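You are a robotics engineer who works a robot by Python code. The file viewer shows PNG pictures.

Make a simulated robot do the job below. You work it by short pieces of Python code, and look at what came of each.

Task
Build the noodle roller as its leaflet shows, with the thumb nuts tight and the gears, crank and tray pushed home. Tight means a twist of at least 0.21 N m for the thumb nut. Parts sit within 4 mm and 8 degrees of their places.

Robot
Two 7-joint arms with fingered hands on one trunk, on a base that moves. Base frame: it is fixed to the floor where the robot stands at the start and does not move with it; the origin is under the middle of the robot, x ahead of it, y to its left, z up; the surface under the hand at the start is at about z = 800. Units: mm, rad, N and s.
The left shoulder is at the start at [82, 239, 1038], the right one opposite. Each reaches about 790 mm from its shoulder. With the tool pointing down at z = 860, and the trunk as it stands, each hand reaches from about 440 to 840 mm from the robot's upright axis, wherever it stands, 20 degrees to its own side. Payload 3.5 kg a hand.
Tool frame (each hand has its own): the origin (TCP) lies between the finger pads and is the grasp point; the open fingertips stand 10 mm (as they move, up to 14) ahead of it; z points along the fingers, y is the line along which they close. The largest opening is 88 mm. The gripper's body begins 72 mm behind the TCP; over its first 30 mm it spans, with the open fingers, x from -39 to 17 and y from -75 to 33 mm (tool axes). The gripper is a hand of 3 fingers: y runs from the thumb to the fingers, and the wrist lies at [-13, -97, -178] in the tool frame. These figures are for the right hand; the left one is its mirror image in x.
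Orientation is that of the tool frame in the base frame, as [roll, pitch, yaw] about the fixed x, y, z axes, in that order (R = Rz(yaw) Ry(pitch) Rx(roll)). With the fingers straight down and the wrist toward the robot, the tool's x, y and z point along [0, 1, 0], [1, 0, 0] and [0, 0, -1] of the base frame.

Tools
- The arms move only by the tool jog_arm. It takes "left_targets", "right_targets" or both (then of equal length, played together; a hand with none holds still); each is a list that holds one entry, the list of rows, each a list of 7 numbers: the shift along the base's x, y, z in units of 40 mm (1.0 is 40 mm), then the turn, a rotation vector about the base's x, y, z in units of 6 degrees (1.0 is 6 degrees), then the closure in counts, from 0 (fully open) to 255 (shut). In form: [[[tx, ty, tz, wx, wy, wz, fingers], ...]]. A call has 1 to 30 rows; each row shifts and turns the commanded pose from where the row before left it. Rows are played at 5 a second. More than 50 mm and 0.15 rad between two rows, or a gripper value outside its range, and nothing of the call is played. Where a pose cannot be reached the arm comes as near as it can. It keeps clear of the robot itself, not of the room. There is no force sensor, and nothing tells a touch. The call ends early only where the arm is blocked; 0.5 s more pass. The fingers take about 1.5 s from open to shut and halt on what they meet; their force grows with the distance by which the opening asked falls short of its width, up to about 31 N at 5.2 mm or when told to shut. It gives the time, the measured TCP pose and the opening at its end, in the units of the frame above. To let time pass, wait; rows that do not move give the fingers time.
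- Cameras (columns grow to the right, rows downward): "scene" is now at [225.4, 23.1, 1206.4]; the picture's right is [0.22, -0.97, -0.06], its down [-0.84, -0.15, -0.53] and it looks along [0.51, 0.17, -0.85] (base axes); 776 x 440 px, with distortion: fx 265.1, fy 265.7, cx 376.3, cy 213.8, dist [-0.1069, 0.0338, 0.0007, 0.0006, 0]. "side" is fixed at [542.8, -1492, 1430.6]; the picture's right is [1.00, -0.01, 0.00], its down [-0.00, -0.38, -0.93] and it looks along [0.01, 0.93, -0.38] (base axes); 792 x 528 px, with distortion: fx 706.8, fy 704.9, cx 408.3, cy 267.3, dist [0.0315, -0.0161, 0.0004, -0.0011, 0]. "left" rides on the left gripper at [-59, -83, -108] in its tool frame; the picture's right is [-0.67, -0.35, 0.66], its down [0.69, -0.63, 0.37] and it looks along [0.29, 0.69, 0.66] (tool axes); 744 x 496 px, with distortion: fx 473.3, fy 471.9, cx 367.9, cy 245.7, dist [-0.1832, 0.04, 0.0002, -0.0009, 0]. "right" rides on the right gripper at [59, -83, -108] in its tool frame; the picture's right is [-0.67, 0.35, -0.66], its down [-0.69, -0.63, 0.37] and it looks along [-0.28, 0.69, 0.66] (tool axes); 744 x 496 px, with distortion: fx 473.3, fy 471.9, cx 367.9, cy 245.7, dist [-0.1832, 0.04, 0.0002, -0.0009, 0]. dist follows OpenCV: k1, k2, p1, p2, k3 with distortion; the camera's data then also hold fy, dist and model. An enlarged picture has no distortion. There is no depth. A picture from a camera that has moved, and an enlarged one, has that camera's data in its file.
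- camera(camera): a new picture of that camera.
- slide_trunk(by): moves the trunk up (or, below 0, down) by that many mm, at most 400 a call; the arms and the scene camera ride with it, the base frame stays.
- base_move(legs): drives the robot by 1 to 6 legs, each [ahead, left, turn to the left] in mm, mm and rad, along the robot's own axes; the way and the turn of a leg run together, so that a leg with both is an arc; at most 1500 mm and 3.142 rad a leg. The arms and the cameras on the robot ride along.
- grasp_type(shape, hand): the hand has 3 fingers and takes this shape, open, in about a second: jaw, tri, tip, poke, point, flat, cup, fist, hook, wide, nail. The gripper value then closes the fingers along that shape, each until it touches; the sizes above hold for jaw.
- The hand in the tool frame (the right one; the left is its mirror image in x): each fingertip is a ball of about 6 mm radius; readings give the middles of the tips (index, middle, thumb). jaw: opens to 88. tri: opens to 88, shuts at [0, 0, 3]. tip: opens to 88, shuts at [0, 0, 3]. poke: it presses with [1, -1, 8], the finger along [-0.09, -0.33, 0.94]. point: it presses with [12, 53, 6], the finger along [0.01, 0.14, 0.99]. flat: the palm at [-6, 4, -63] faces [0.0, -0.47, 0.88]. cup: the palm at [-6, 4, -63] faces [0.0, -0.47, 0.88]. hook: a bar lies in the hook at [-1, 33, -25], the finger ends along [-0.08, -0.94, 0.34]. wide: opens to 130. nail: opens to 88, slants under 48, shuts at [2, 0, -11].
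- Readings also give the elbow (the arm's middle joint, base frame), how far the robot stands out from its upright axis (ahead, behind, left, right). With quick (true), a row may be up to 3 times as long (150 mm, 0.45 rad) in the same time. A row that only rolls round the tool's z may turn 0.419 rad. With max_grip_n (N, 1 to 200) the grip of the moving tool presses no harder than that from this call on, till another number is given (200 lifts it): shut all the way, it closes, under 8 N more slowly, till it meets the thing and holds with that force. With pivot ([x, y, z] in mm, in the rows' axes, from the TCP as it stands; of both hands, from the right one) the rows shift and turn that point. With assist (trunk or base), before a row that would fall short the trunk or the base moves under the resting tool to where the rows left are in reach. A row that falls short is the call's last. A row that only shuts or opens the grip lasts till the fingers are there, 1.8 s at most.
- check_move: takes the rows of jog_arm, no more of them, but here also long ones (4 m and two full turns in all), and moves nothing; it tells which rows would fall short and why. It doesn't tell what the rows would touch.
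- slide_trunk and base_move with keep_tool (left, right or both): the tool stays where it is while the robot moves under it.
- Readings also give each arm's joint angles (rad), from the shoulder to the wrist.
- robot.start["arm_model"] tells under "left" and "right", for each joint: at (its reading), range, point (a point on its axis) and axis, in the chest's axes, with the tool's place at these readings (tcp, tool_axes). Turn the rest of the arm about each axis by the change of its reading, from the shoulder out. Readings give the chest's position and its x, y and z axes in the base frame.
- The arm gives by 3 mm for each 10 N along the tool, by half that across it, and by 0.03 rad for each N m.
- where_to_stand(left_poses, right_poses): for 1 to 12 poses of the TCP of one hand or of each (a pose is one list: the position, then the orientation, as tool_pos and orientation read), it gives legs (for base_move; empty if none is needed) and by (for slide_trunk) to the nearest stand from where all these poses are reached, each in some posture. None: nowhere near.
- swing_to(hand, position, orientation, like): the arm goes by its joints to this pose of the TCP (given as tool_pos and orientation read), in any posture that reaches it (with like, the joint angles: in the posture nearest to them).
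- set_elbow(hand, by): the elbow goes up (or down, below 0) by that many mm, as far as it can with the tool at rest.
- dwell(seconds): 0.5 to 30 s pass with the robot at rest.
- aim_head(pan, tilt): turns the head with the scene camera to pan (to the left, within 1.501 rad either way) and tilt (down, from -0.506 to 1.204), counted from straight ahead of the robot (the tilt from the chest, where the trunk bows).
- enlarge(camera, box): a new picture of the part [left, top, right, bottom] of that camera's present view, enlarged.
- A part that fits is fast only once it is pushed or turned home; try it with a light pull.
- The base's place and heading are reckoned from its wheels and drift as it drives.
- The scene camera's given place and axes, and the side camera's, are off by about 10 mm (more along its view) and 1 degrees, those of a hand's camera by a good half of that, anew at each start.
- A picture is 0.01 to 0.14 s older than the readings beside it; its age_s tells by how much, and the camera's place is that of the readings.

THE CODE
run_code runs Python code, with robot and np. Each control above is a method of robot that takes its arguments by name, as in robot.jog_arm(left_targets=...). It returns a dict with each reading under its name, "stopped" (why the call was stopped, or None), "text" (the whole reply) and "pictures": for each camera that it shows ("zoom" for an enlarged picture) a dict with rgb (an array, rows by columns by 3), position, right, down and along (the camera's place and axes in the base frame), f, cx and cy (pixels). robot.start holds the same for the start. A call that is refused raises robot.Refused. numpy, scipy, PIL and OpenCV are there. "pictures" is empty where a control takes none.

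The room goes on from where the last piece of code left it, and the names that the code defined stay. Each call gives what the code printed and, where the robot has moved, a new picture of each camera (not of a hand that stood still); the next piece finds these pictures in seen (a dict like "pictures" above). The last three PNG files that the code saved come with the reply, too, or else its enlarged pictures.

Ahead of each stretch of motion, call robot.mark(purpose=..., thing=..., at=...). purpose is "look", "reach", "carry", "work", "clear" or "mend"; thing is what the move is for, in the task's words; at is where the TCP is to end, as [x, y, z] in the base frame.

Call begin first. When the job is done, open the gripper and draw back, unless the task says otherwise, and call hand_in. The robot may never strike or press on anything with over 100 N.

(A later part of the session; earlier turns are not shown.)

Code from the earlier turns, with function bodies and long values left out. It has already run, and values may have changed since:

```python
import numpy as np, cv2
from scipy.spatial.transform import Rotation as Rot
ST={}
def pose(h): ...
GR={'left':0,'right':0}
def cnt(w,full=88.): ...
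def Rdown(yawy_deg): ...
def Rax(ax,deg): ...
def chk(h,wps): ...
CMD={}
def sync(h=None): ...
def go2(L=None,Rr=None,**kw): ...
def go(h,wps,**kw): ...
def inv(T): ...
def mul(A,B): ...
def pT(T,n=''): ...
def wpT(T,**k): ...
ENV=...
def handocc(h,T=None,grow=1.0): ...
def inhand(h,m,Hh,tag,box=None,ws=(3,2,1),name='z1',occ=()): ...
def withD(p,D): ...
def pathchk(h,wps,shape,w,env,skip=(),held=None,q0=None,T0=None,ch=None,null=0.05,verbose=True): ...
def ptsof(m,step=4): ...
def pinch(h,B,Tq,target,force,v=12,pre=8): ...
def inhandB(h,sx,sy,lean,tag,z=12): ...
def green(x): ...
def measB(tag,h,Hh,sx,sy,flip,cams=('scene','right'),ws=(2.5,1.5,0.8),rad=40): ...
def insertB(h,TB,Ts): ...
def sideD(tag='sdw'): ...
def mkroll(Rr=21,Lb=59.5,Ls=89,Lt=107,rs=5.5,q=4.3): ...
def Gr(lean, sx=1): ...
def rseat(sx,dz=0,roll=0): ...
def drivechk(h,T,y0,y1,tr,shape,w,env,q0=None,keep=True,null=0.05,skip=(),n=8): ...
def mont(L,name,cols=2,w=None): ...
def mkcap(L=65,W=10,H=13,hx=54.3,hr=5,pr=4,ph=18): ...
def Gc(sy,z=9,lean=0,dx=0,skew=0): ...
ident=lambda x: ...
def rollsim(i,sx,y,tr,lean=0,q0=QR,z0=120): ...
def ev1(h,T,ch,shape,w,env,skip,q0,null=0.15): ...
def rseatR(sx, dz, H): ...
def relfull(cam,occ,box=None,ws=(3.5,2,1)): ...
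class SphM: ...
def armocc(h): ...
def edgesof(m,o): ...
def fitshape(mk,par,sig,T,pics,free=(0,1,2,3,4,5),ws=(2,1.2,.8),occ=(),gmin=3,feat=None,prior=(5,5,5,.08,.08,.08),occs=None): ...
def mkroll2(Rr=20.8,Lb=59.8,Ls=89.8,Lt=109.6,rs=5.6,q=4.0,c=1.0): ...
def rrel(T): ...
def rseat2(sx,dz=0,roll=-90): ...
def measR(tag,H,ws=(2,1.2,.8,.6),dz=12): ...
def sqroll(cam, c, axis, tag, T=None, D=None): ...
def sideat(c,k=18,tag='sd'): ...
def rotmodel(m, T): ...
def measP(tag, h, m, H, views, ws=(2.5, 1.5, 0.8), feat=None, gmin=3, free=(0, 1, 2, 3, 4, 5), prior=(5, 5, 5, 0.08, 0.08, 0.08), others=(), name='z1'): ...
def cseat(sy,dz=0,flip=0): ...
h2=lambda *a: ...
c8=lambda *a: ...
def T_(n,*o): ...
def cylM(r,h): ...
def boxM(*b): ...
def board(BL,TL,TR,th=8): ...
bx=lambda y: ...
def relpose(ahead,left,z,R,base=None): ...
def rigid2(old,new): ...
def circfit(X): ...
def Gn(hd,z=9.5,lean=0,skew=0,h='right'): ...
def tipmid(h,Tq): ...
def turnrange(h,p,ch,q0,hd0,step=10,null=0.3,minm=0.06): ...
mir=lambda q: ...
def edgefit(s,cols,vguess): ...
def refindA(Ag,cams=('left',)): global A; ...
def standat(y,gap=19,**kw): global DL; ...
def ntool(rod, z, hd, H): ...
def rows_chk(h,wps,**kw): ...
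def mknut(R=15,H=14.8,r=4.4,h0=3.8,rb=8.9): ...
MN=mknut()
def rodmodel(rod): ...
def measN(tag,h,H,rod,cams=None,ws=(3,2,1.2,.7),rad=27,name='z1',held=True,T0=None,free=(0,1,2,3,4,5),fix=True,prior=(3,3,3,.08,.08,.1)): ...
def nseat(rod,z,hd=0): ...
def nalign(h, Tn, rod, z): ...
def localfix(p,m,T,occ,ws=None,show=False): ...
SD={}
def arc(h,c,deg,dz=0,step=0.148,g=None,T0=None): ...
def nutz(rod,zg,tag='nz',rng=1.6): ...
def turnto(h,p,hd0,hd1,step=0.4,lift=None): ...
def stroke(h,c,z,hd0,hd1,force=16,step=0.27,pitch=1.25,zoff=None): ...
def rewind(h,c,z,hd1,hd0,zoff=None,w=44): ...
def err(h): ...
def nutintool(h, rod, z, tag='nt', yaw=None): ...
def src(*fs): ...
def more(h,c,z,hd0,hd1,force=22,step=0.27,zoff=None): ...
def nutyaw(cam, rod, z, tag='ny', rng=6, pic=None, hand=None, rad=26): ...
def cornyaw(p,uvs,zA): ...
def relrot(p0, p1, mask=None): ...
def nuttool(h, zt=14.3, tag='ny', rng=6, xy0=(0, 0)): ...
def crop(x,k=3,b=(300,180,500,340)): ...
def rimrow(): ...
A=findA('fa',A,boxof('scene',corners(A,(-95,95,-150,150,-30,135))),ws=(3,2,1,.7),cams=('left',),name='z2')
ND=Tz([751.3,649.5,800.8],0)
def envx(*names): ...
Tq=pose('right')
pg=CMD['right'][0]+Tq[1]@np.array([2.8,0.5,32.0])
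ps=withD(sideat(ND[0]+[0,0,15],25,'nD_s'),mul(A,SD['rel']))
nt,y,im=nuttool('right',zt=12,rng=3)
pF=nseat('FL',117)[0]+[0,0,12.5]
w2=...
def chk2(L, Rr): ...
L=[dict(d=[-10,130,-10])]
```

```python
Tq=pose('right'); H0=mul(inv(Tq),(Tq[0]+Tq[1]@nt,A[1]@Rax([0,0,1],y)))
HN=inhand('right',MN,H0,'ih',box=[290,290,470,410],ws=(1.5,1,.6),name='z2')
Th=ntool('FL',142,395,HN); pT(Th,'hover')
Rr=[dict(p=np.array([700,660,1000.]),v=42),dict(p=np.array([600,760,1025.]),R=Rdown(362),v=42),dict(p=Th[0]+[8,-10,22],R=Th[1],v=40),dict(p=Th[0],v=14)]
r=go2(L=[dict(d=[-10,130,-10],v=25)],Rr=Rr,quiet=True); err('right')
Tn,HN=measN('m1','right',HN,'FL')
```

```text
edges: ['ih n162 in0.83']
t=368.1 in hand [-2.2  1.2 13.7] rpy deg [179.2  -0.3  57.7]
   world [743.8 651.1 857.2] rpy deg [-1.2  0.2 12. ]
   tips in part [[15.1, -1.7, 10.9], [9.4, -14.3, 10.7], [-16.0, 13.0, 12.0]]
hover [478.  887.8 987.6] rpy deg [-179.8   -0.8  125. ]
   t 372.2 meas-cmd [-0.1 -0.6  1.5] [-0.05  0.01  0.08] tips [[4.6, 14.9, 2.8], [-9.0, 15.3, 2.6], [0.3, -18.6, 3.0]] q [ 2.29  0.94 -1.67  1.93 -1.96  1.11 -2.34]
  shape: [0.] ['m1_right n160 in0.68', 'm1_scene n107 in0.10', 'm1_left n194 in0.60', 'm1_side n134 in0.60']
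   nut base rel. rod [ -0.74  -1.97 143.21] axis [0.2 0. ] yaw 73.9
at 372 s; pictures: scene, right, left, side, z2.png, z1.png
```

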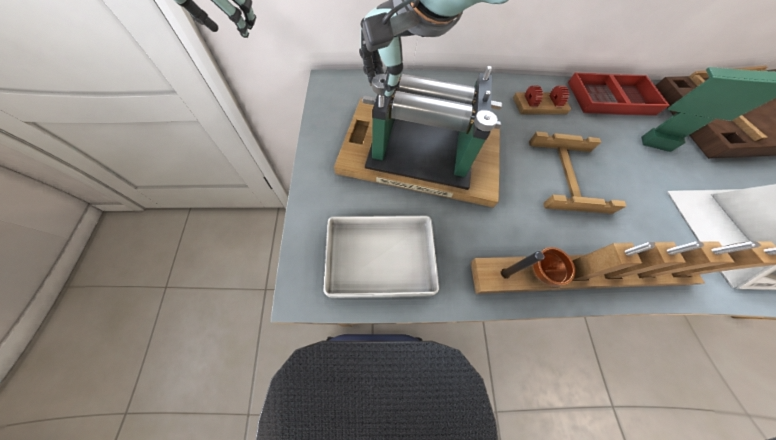

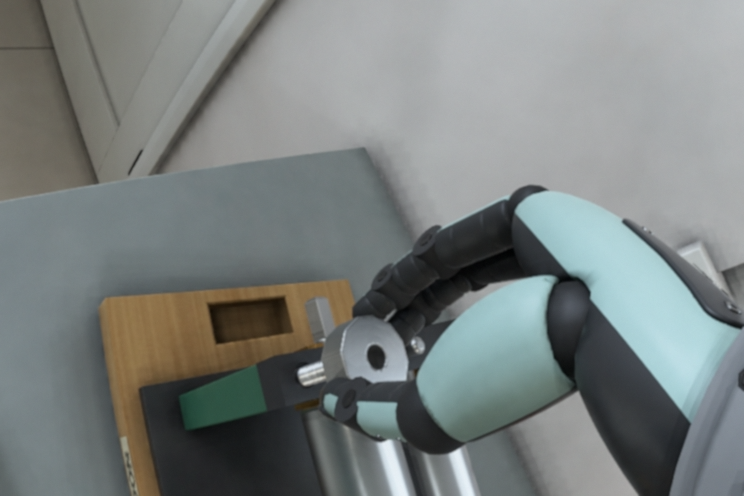

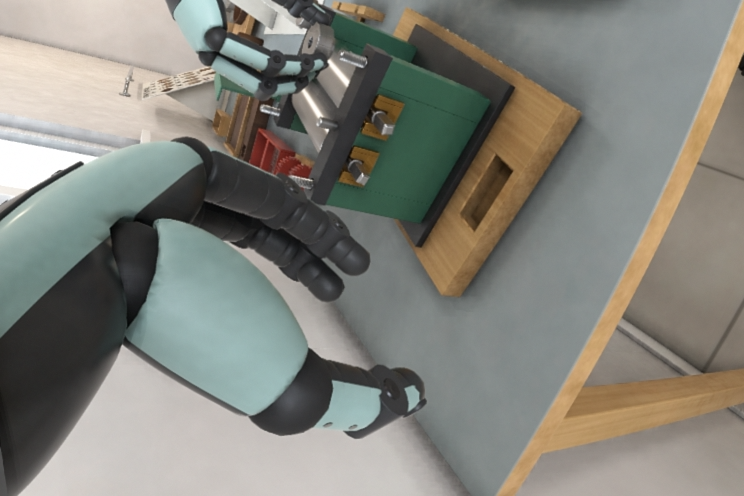

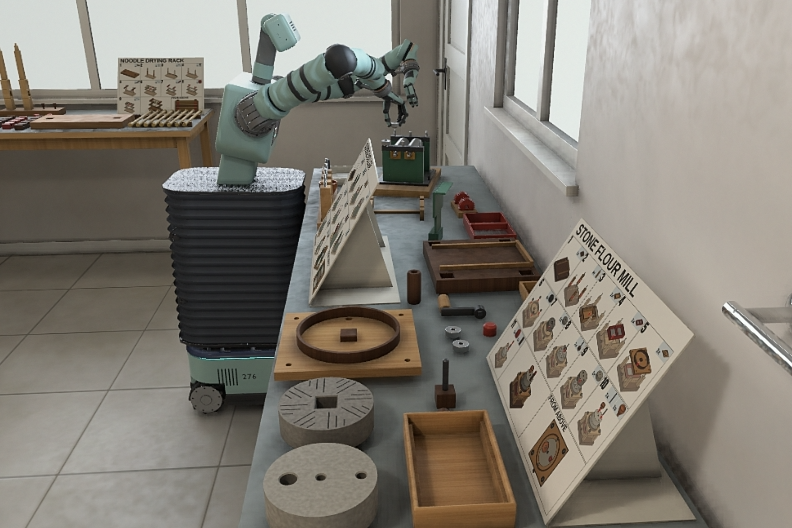

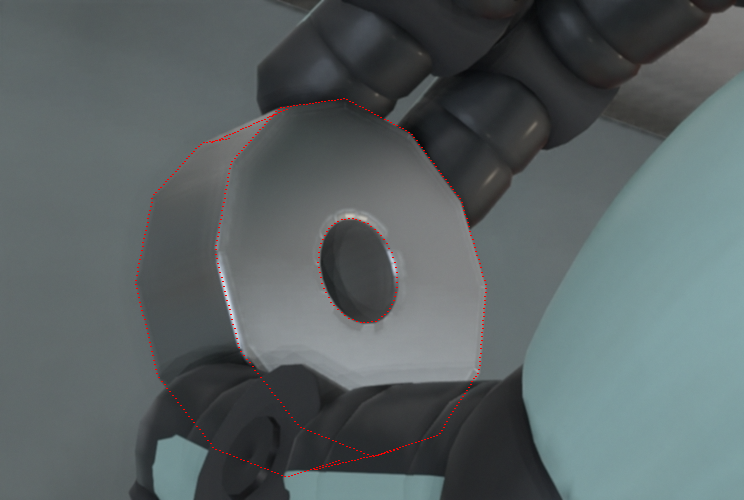

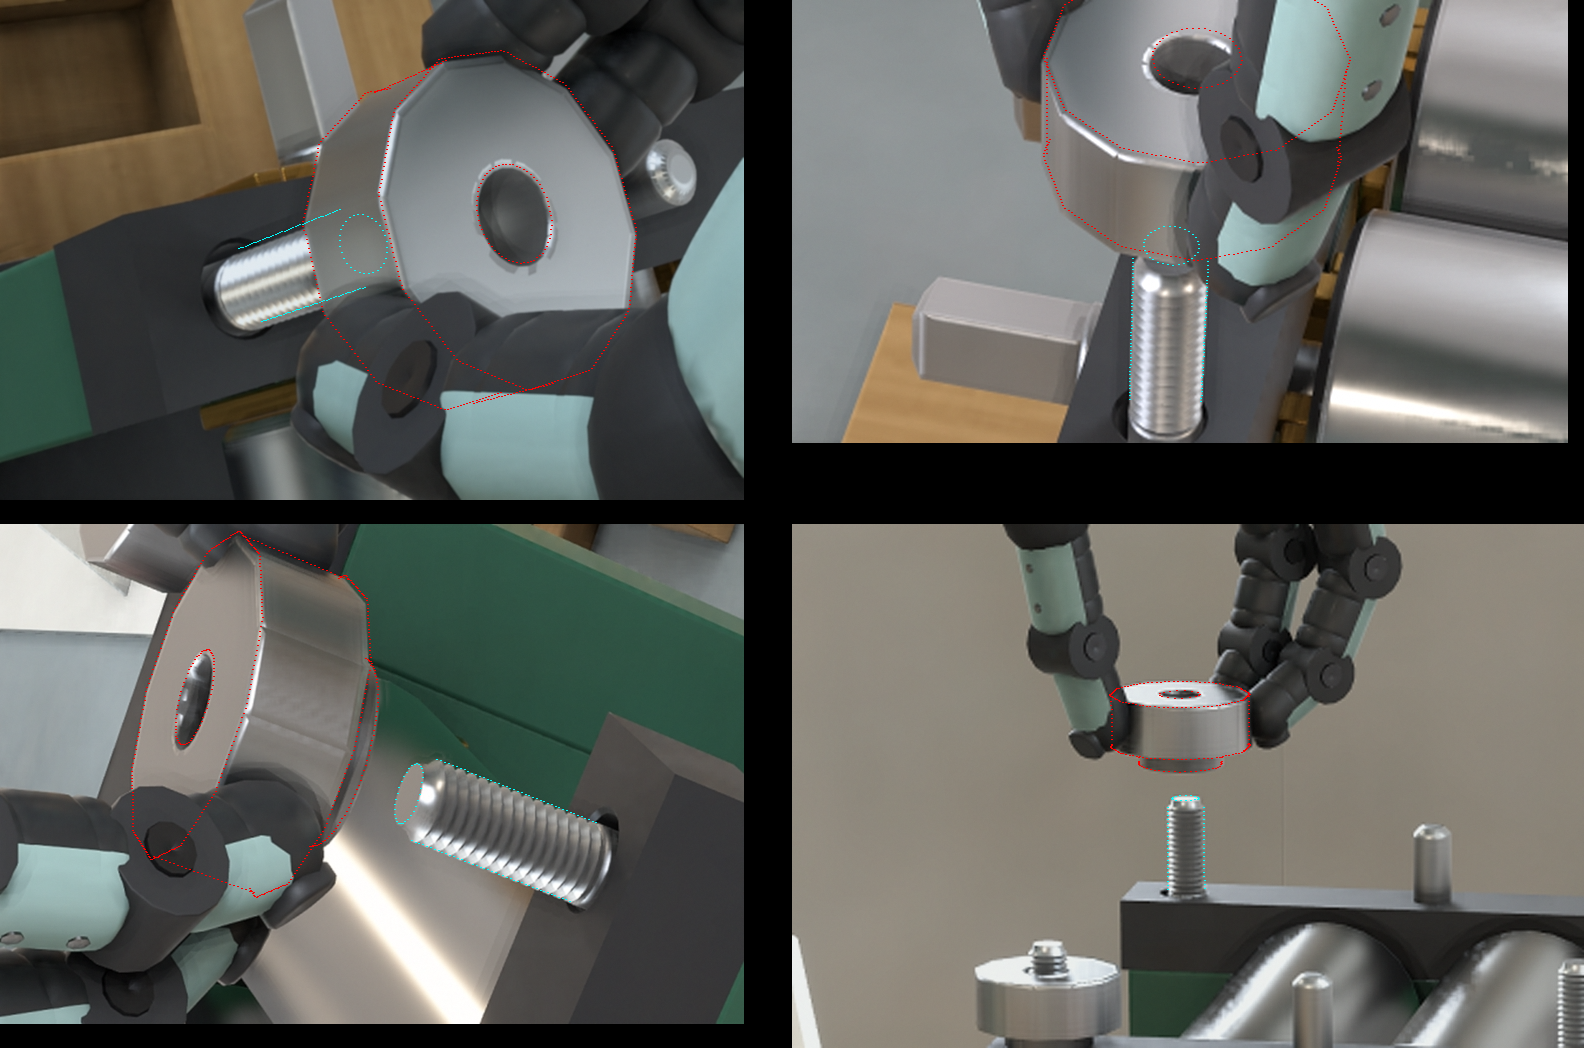

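```python
Tc=nalign('right',Tn,'FL',137.5); Tc=(Tc[0]+A[1]@np.array([0,-0.3,0]),Tc[1])
r=go('right',[wpT(Tc,v=6)],quiet=True); err('right')
Tn,HN=measN('m2','right',HN,'FL')
```

```text
t 372.7 meas-cmd [2.2 0.4 0.3] [ 0.04  0.24 -0.15] tips [[4.6, 14.9, 2.8], [-9.0, 15.3, 2.6], [0.3, -18.6, 3.0]] q [ 2.28  0.92 -1.67  1.92 -1.98  1.1  -2.32]
  shape: [0.] ['m2_right n164 in0.79', 'm2_scene n115 in0.45', 'm2_left n139 in0.25', 'm2_side n136 in0.72']
   nut base rel. rod [  0.35   0.15 137.92] axis [0.4 0.4] yaw 73.2
at 373 s; pictures: scene, right, side, z1.png
```

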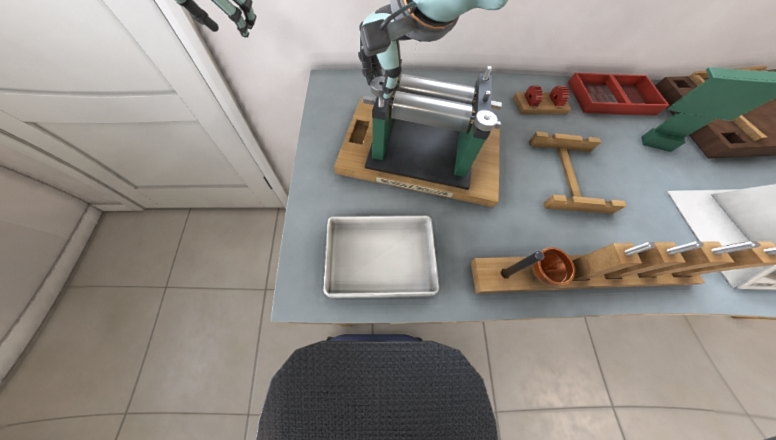

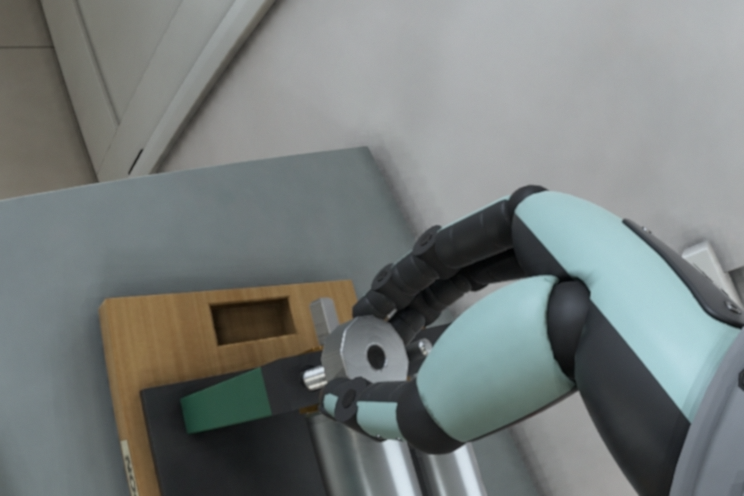

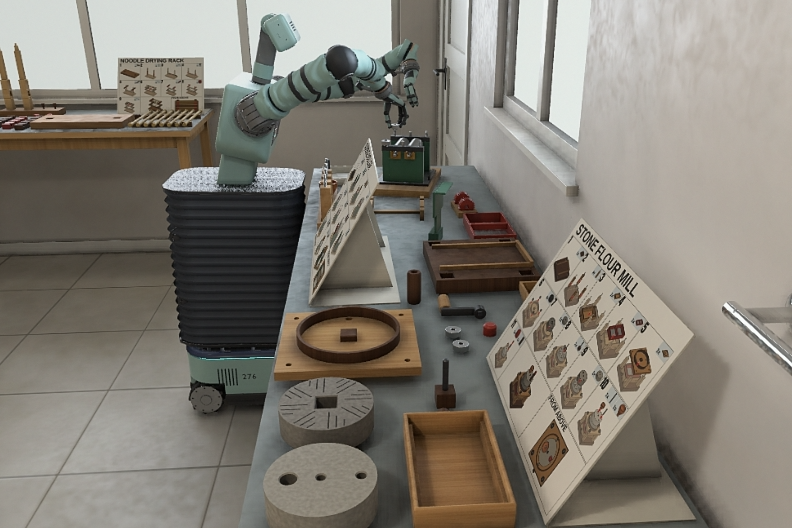

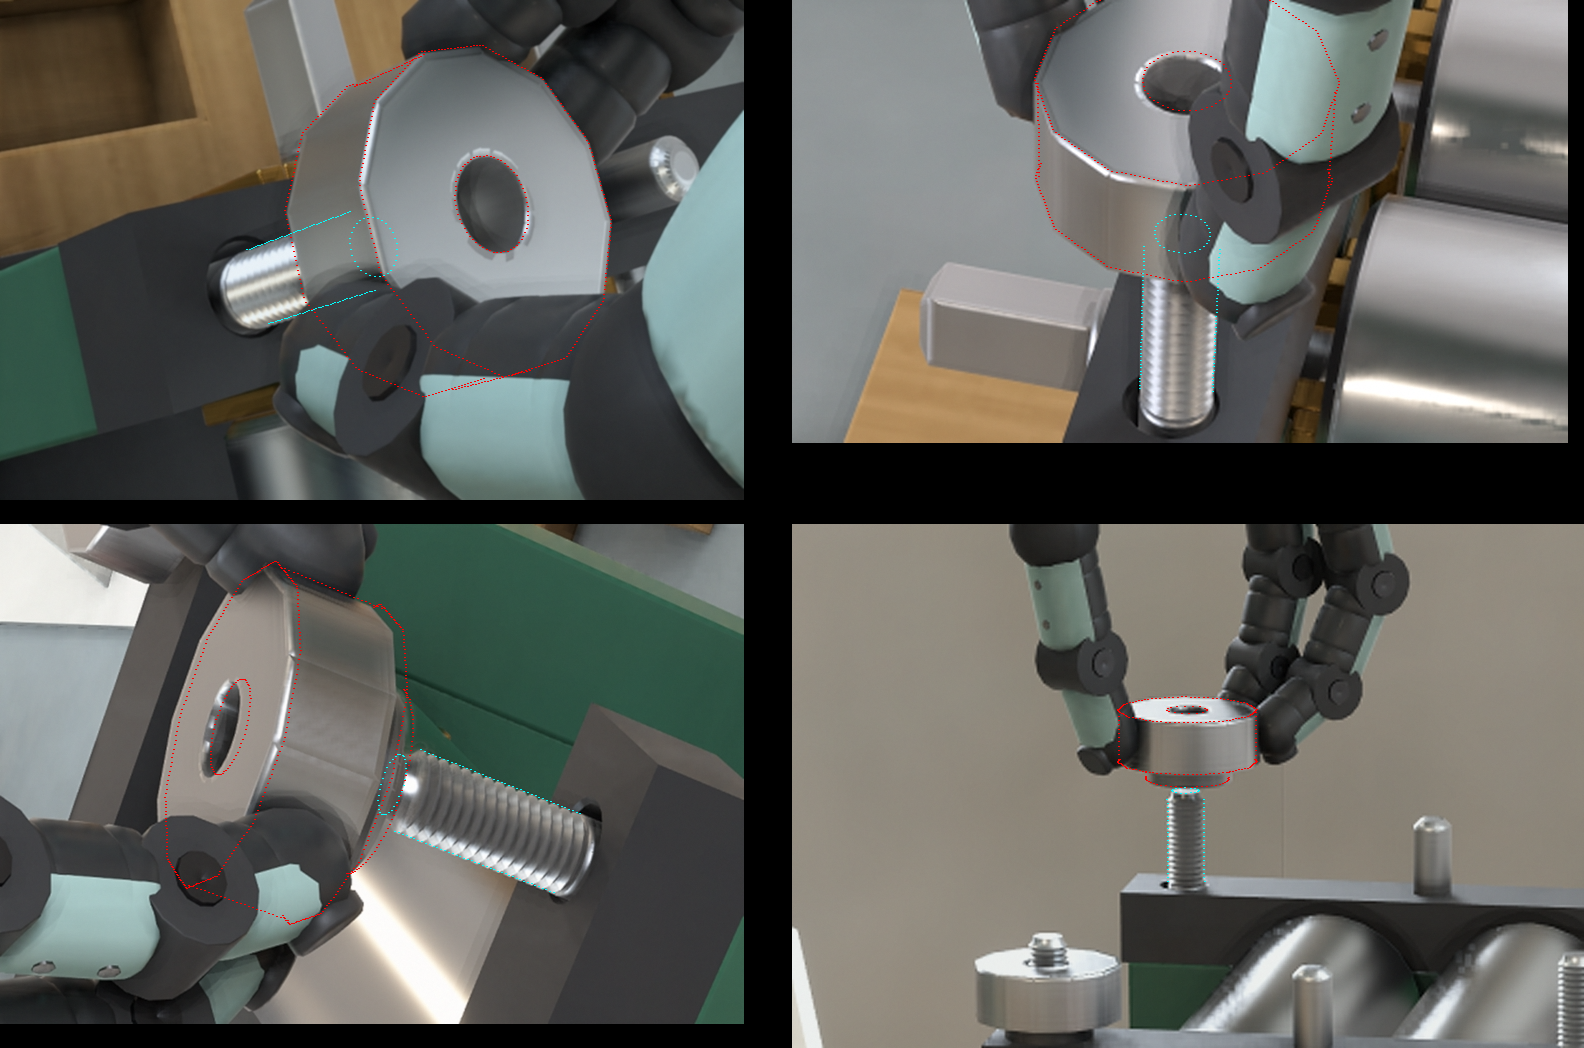

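```python
p=CMD['right'][0]+A[1]@np.array([-.3,-.3,0])
r=go('right',[dict(p=p+[0,0,-6],v=2.5),dict(p=p+[0,0,-19],v=4.5)],quiet=True); err('right')
Tn,HN=measN('m3','right',HN,'FL',cams=('right','scene','side'))
```

```text
t 374.3 meas-cmd [ 0.3 -0.1  2. ] [ 0.11  0.15 -0.15] tips [[4.6, 14.9, 2.8], [-9.0, 15.3, 2.6], [0.3, -18.6, 3.0]] q [ 2.25  0.92 -1.69  1.94 -2.03  1.08 -2.27]
  shape: [0.] ['m3_right n163 in0.87', 'm3_scene n143 in0.73', 'm3_side n132 in0.70']
   nut base rel. rod [  0.22  -0.03 120.2 ] axis [-0.3  0.4] yaw 73.4
at 374 s; pictures: scene, right, side, z1.png
```

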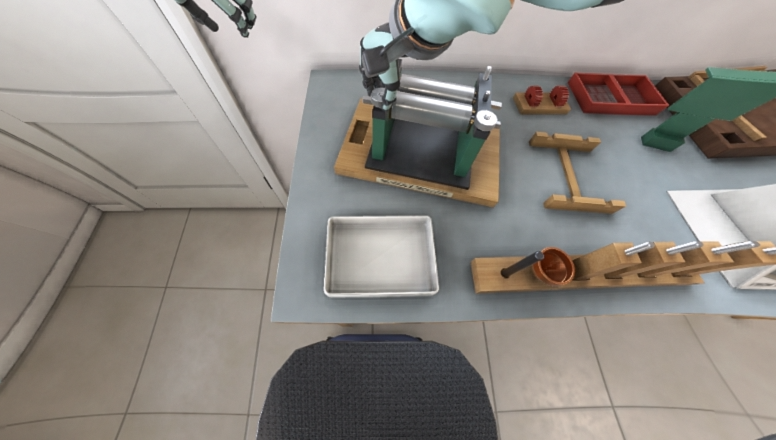

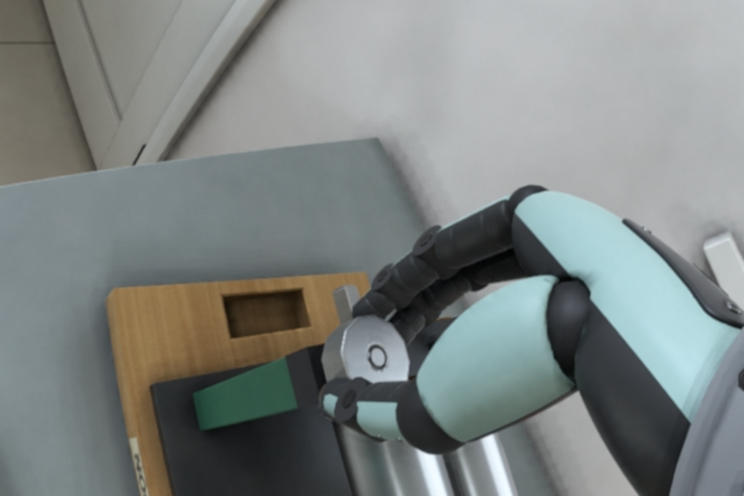

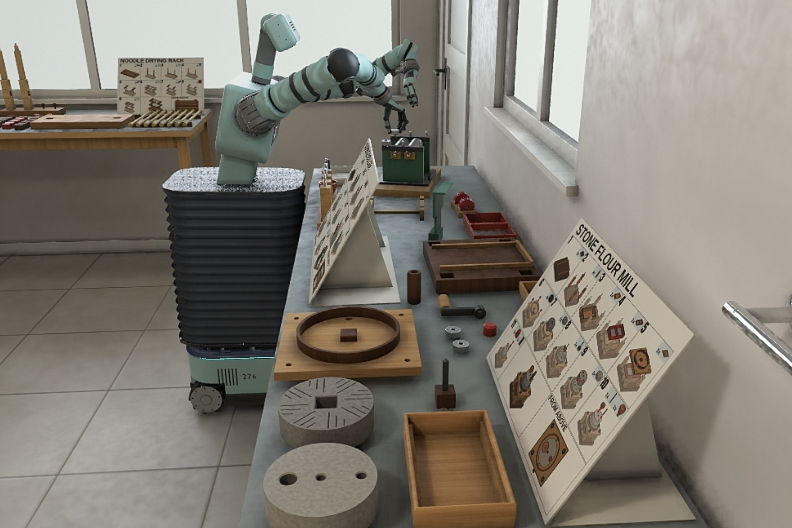

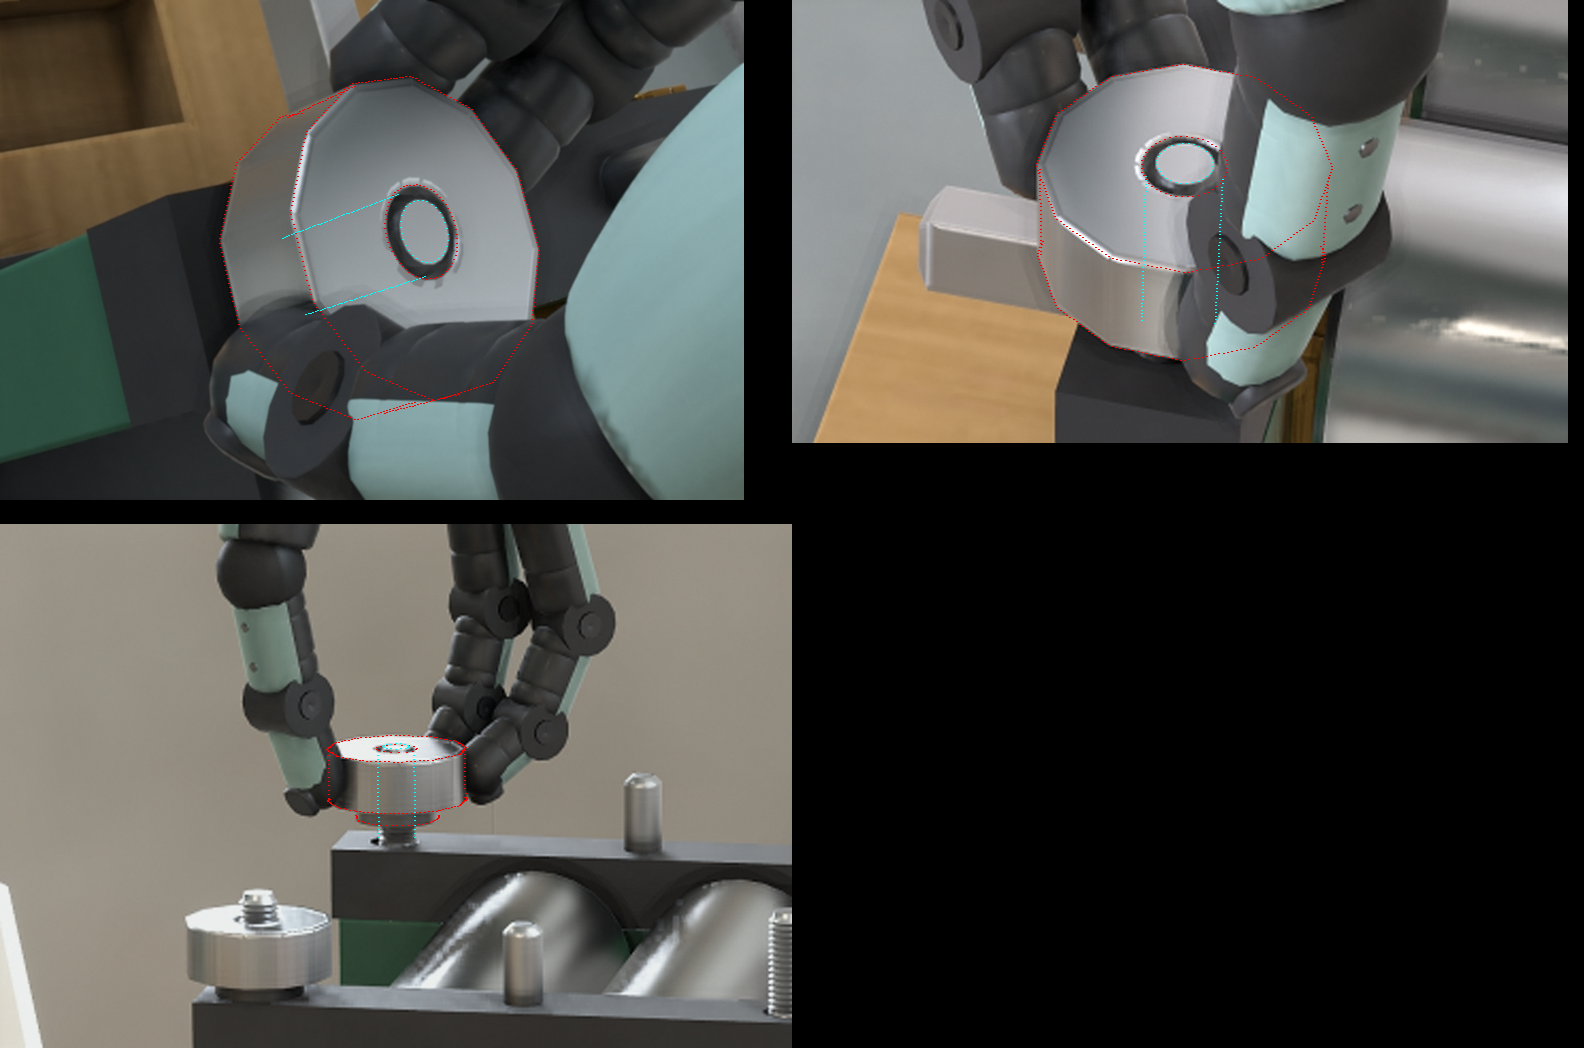

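```python
pT(HN,'in hand'); cF=(CMD['right'][0]+CMD['right'][1]@HN[0]); ZF=CMD['right'][0][2]+1.2-120.2; print(cF,ZF)
robot.mark(purpose='work',thing='thumb nut',at=[float(x) for x in CMD['right'][0]])
w=arc('right',cF,-312,dz=-2.0,step=0.27,T0=(CMD['right'][0]+[0,0,-1],CMD['right'][1]))
r=go('right',w,quick=True,quiet=True); print(r['stopped']); err('right')
nt,y,im=nuttool('right',zt=12,rng=4); z,im1=nutz('FL',119.2); mont([im,im1],'z1')
```

```text
in hand [-1.2  0.5 12.1] rpy deg [178.6  -0.6  58.6]
[479.612 888.555 950.841] 843.9177498923881
None
   t 379.0 meas-cmd [-1.4  0.   2.5] [-0.17  0.08  0.15] tips [[4.6, 14.9, 2.8], [-8.8, 16.1, 2.1], [0.8, -19.1, 2.3]] q [ 1.88  0.93 -1.31  1.72 -1.56  1.12  2.68]
   nut in tool [-1.3 -1.4  8.5] yaw 7.0 hand hd(A) 90.0 score 5.23
   nut z 119.15 gap 3.85
at 379 s; pictures: scene, right, side, z1.png
```

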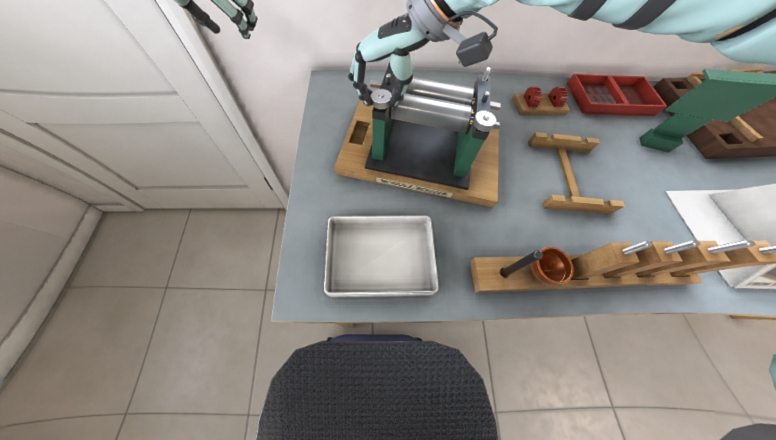

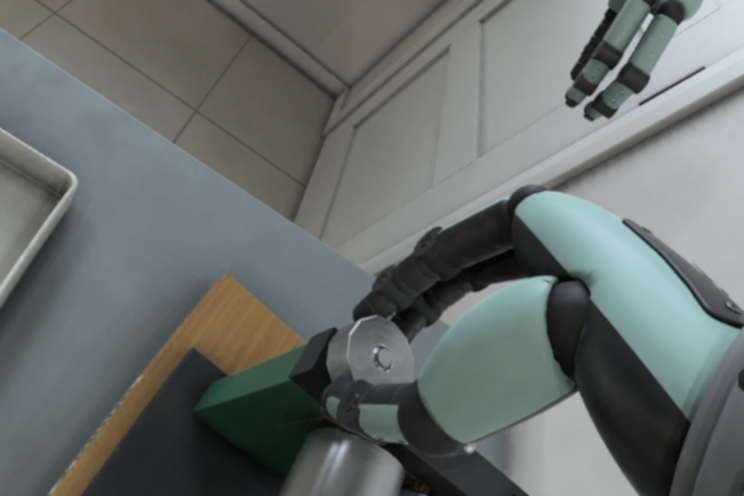

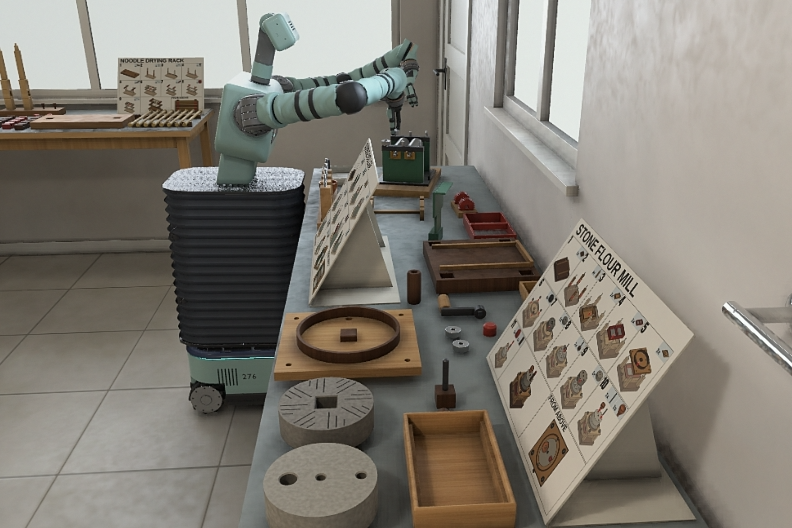

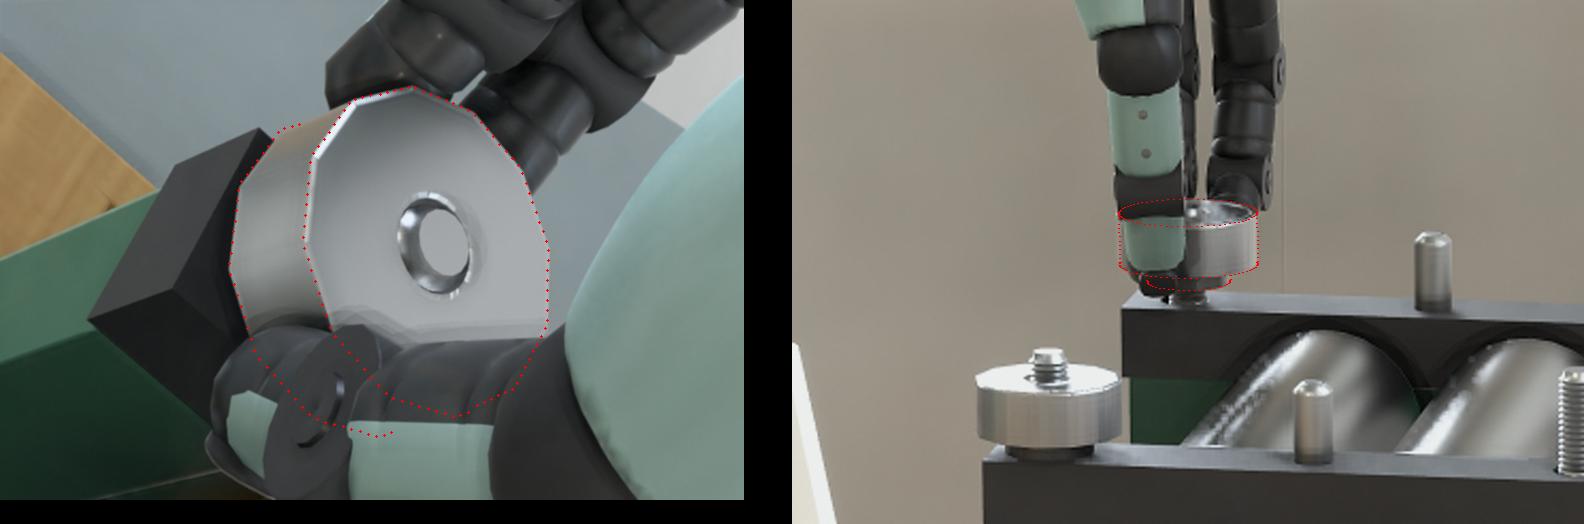

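```python
NT0={'right':np.array([-1.0,-0.5,11.3]),'left':np.array([1.0,-0.5,11.3])}
def headg(h): R=CMD[h][1]; return np.degrees(np.arctan2(R[1,1],R[0,1]))
def back(h,nt,deg,w=44,zt=None,step=0.38):
    # open and wind back round the nut's centre, ending centred on it
    p,R=CMD[h]; cN=p+R@nt; R0=Rdown(headg(h)); t=NT0[h].copy()
    if zt: t[2]=zt
    r=go(h,[dict(g=cnt(w),gnow=True)]+arc(h,cN,deg,step=step,T0=(cN-R0@t,R0)),quick=True,quiet=True)
    if r['stopped']: print('STOP',r['stopped'])
    return r
def fwd(h,nt,deg,force=16,zt=None,step=0.27,pitch=1.25,gain=1.0):
    p,R=CMD[h]; t=NT0[h].copy()
    if zt: t[2]=zt
    p1=p+gain*(R@(nt-t)); cN=p1+R@t; pre=[dict(p=p1,v=20)] if np.linalg.norm(p1-p)>1.2 else []
    r=go(h,pre+[dict(g=255,gnow=True)]+arc(h,cN,-deg,dz=-pitch*deg/360,step=step,T0=(p1,R)),quick=True,max_grip_n=force,quiet=True)
    if r['stopped']: print('STOP',r['stopped'])
    return r
ims=[]
for k in range(2):
    back('right',nt+[0,0,1.0],312); err('right'); nt,y,im=nuttool('right',zt=11.5,rng=5); z,im1=nutz('FL',z); ims+=[im,im1]
    if np.abs(nt-NT0['right']).max()>4.5: break
    fwd('right',nt,312); err('right'); z-=1.08; nt,y,im=nuttool('right',zt=11.5,rng=5)
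mont(ims,'z1')
```

```text
t 383.8 meas-cmd [-1.3 -0.3  0.5] [-0.19 -0.02 -0.1 ] tips [[4.2, 28.2, 3.4], [-8.6, 27.9, 2.8], [0.2, -28.4, 3.6]] q [ 2.26  0.91 -1.71  1.95 -2.06  1.08 -2.25]
   nut in tool [1.1 0.2 8.3] yaw 5.8 hand hd(A) 42.0 score 7.60
   nut z 119.10 gap 3.80
   t 389.8 meas-cmd [-2.3 -0.1 -1.1] [-0.47  0.17 -0.25] tips [[6.2, 12.7, 1.8], [-7.8, 16.6, 3.2], [-2.8, -20.3, 2.4]] q [ 1.88  0.92 -1.31  1.73 -1.58  1.12  2.7 ]
   nut in tool [-2.  -2.3  9.2] yaw 7.7 hand hd(A) 89.7 score 5.50
   t 394.6 meas-cmd [ 1.   1.4 -0.6] [ 0.02 -0.23 -0.09] tips [[4.9, 28.0, 2.9], [-9.1, 27.9, 3.1], [-0.2, -29.0, 2.0]] q [ 2.26  0.91 -1.71  1.95 -2.06  1.08 -2.26]
   nut in tool [ 1.2 -1.6 10.8] yaw 6.5 hand hd(A) 42.0 score 7.36
   nut z 117.92 gap 2.62
   t 400.5 meas-cmd [-0.9 -1.  -1.1] [-0.33  0.39 -0.14] tips [[6.2, 12.6, 3.5], [-8.2, 17.1, 2.7], [1.4, -18.5, 1.5]] q [ 1.88  0.93 -1.29  1.74 -1.58  1.13  2.7 ]
   nut in tool [-2.5 -1.8 10.2] yaw 28.8 hand hd(A) 89.8 score 5.10
at 401 s; pictures: scene, side, z1.png
```

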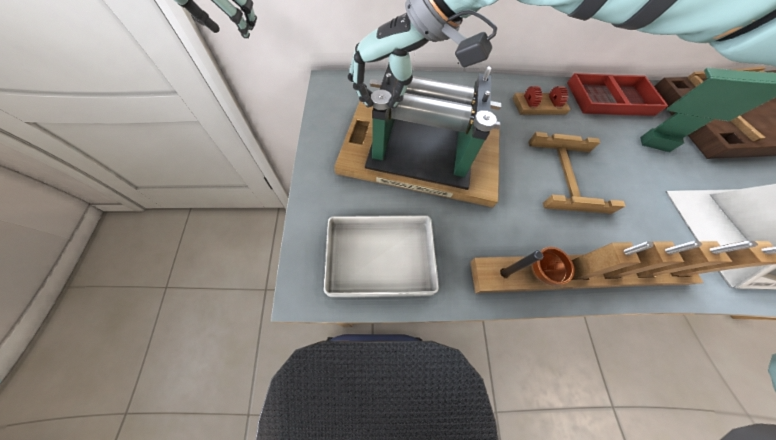

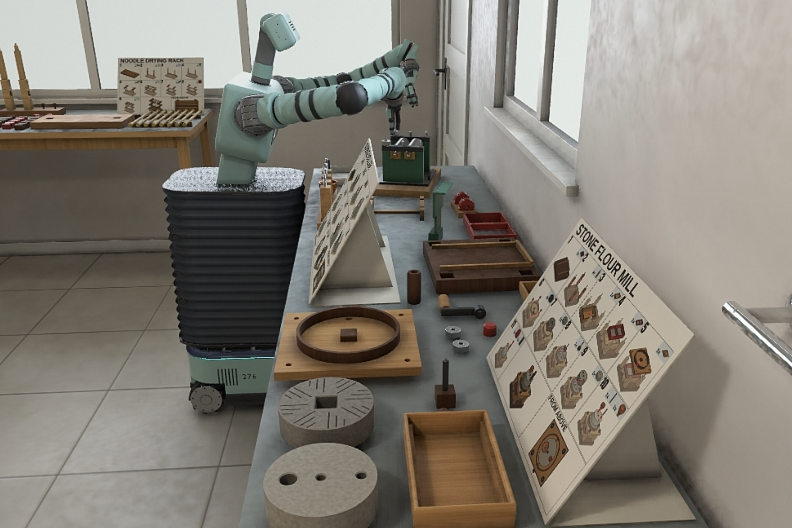

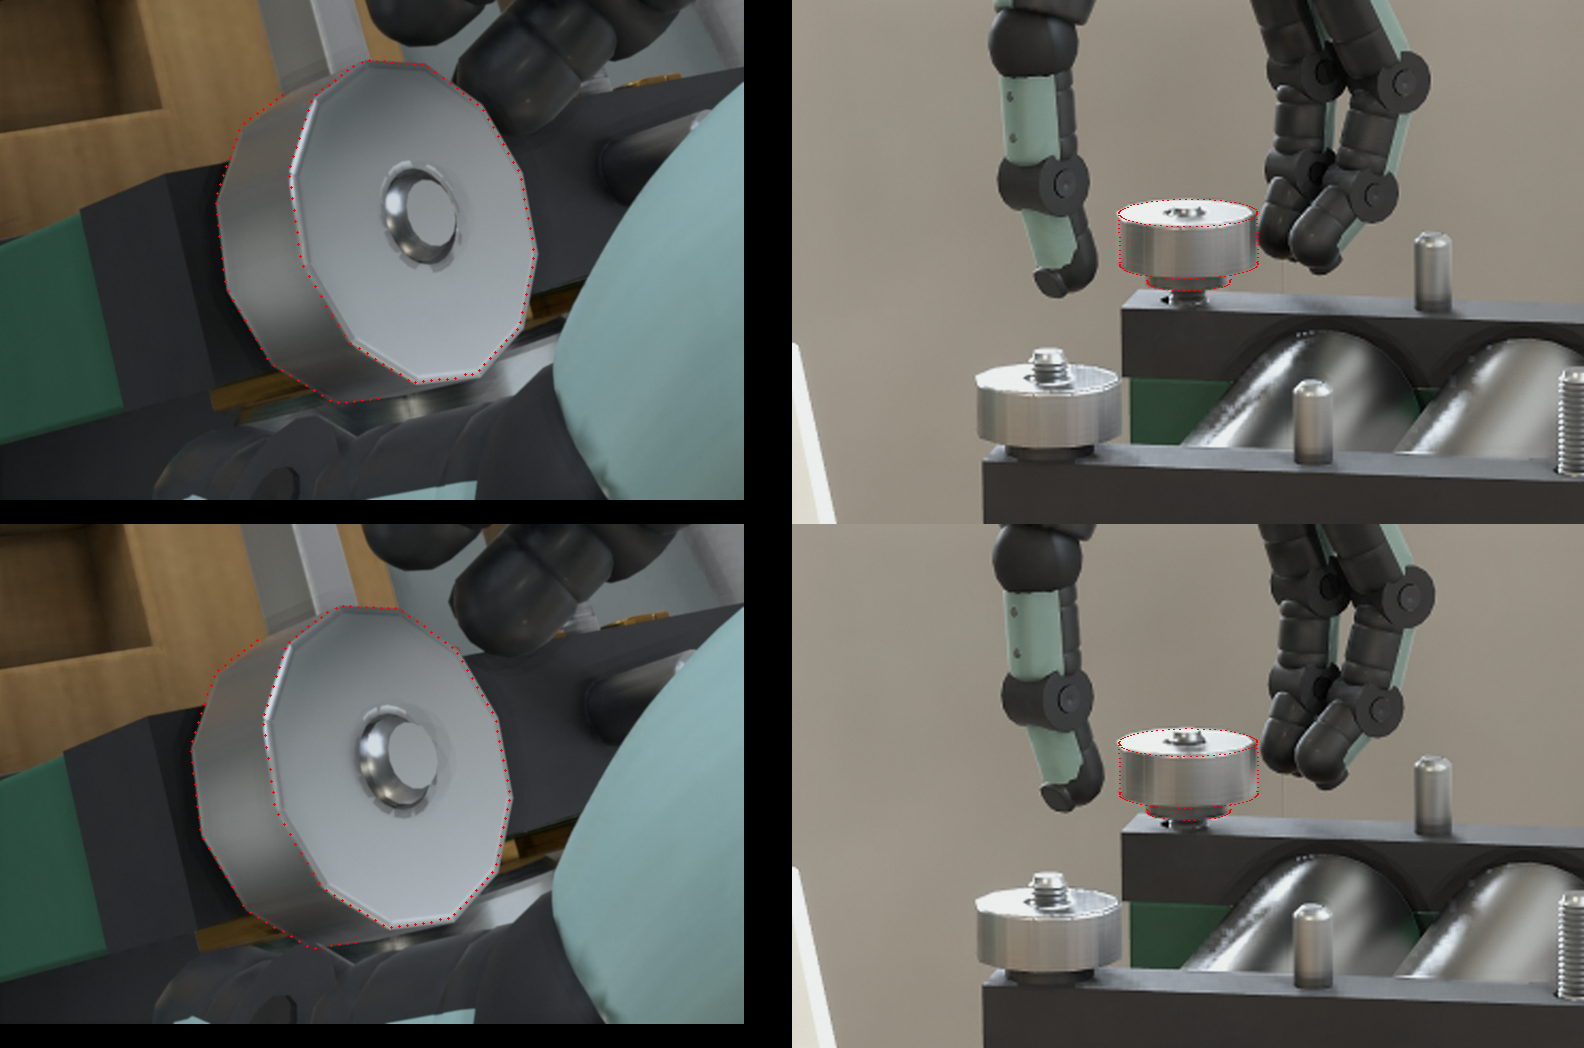

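```python
ims=[]
back('right',nt+[0,0,1.0],312,zt=12.3); err('right'); nt,y,im=nuttool('right',zt=11.5,rng=5); z,im1=nutz('FL',z); ims+=[im,im1]
if np.abs(nt-NT0['right']).max()<4.5:
    fwd('right',nt,312,zt=11.5); err('right'); z-=1.08; nt,y,im=nuttool('right',zt=11.5,rng=5)
    back('right',nt+[0,0,1.0],312,zt=12.5); err('right'); nt,y,im=nuttool('right',zt=11.5,rng=5); z,im1=nutz('FL',z); ims+=[im,im1]
mont(ims,'z1')
```

```text
t 405.3 meas-cmd [-0.3 -0.5 -1.6] [-0.27 -0.22 -0.09] tips [[5.5, 28.5, 3.2], [-9.8, 27.8, 3.3], [0.4, -28.8, 1.8]] q [ 2.28  0.91 -1.71  1.96 -2.05  1.09 -2.26]
   nut in tool [ 0.8  0.6 11.4] yaw 27.1 hand hd(A) 42.0 score 7.73
   nut z 117.04 gap 1.74
   t 411.4 meas-cmd [ 0.3 -1.2 -2.9] [-0.04 -0.05 -0.37] tips [[4.8, 14.4, 3.3], [-9.4, 16.6, 3.8], [-2.0, -18.9, 2.9]] q [ 1.89  0.94 -1.31  1.74 -1.57  1.11  2.7 ]
   nut in tool [-0.6 -2.1 10.2] yaw 18.9 hand hd(A) 89.6 score 5.75
   t 416.1 meas-cmd [ 0.2 -1.4 -2.1] [-0.34 -0.42  0.13] tips [[5.8, 27.9, 2.8], [-10.8, 27.8, 3.2], [0.4, -28.5, 3.0]] q [ 2.26  0.91 -1.71  1.96 -2.07  1.08 -2.24]
   nut in tool [ 0.2  0.9 11.7] yaw 18.0 hand hd(A) 42.0 score 7.90
   nut z 115.61 gap 0.31
at 416 s; pictures: scene, right, side, z1.png
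```

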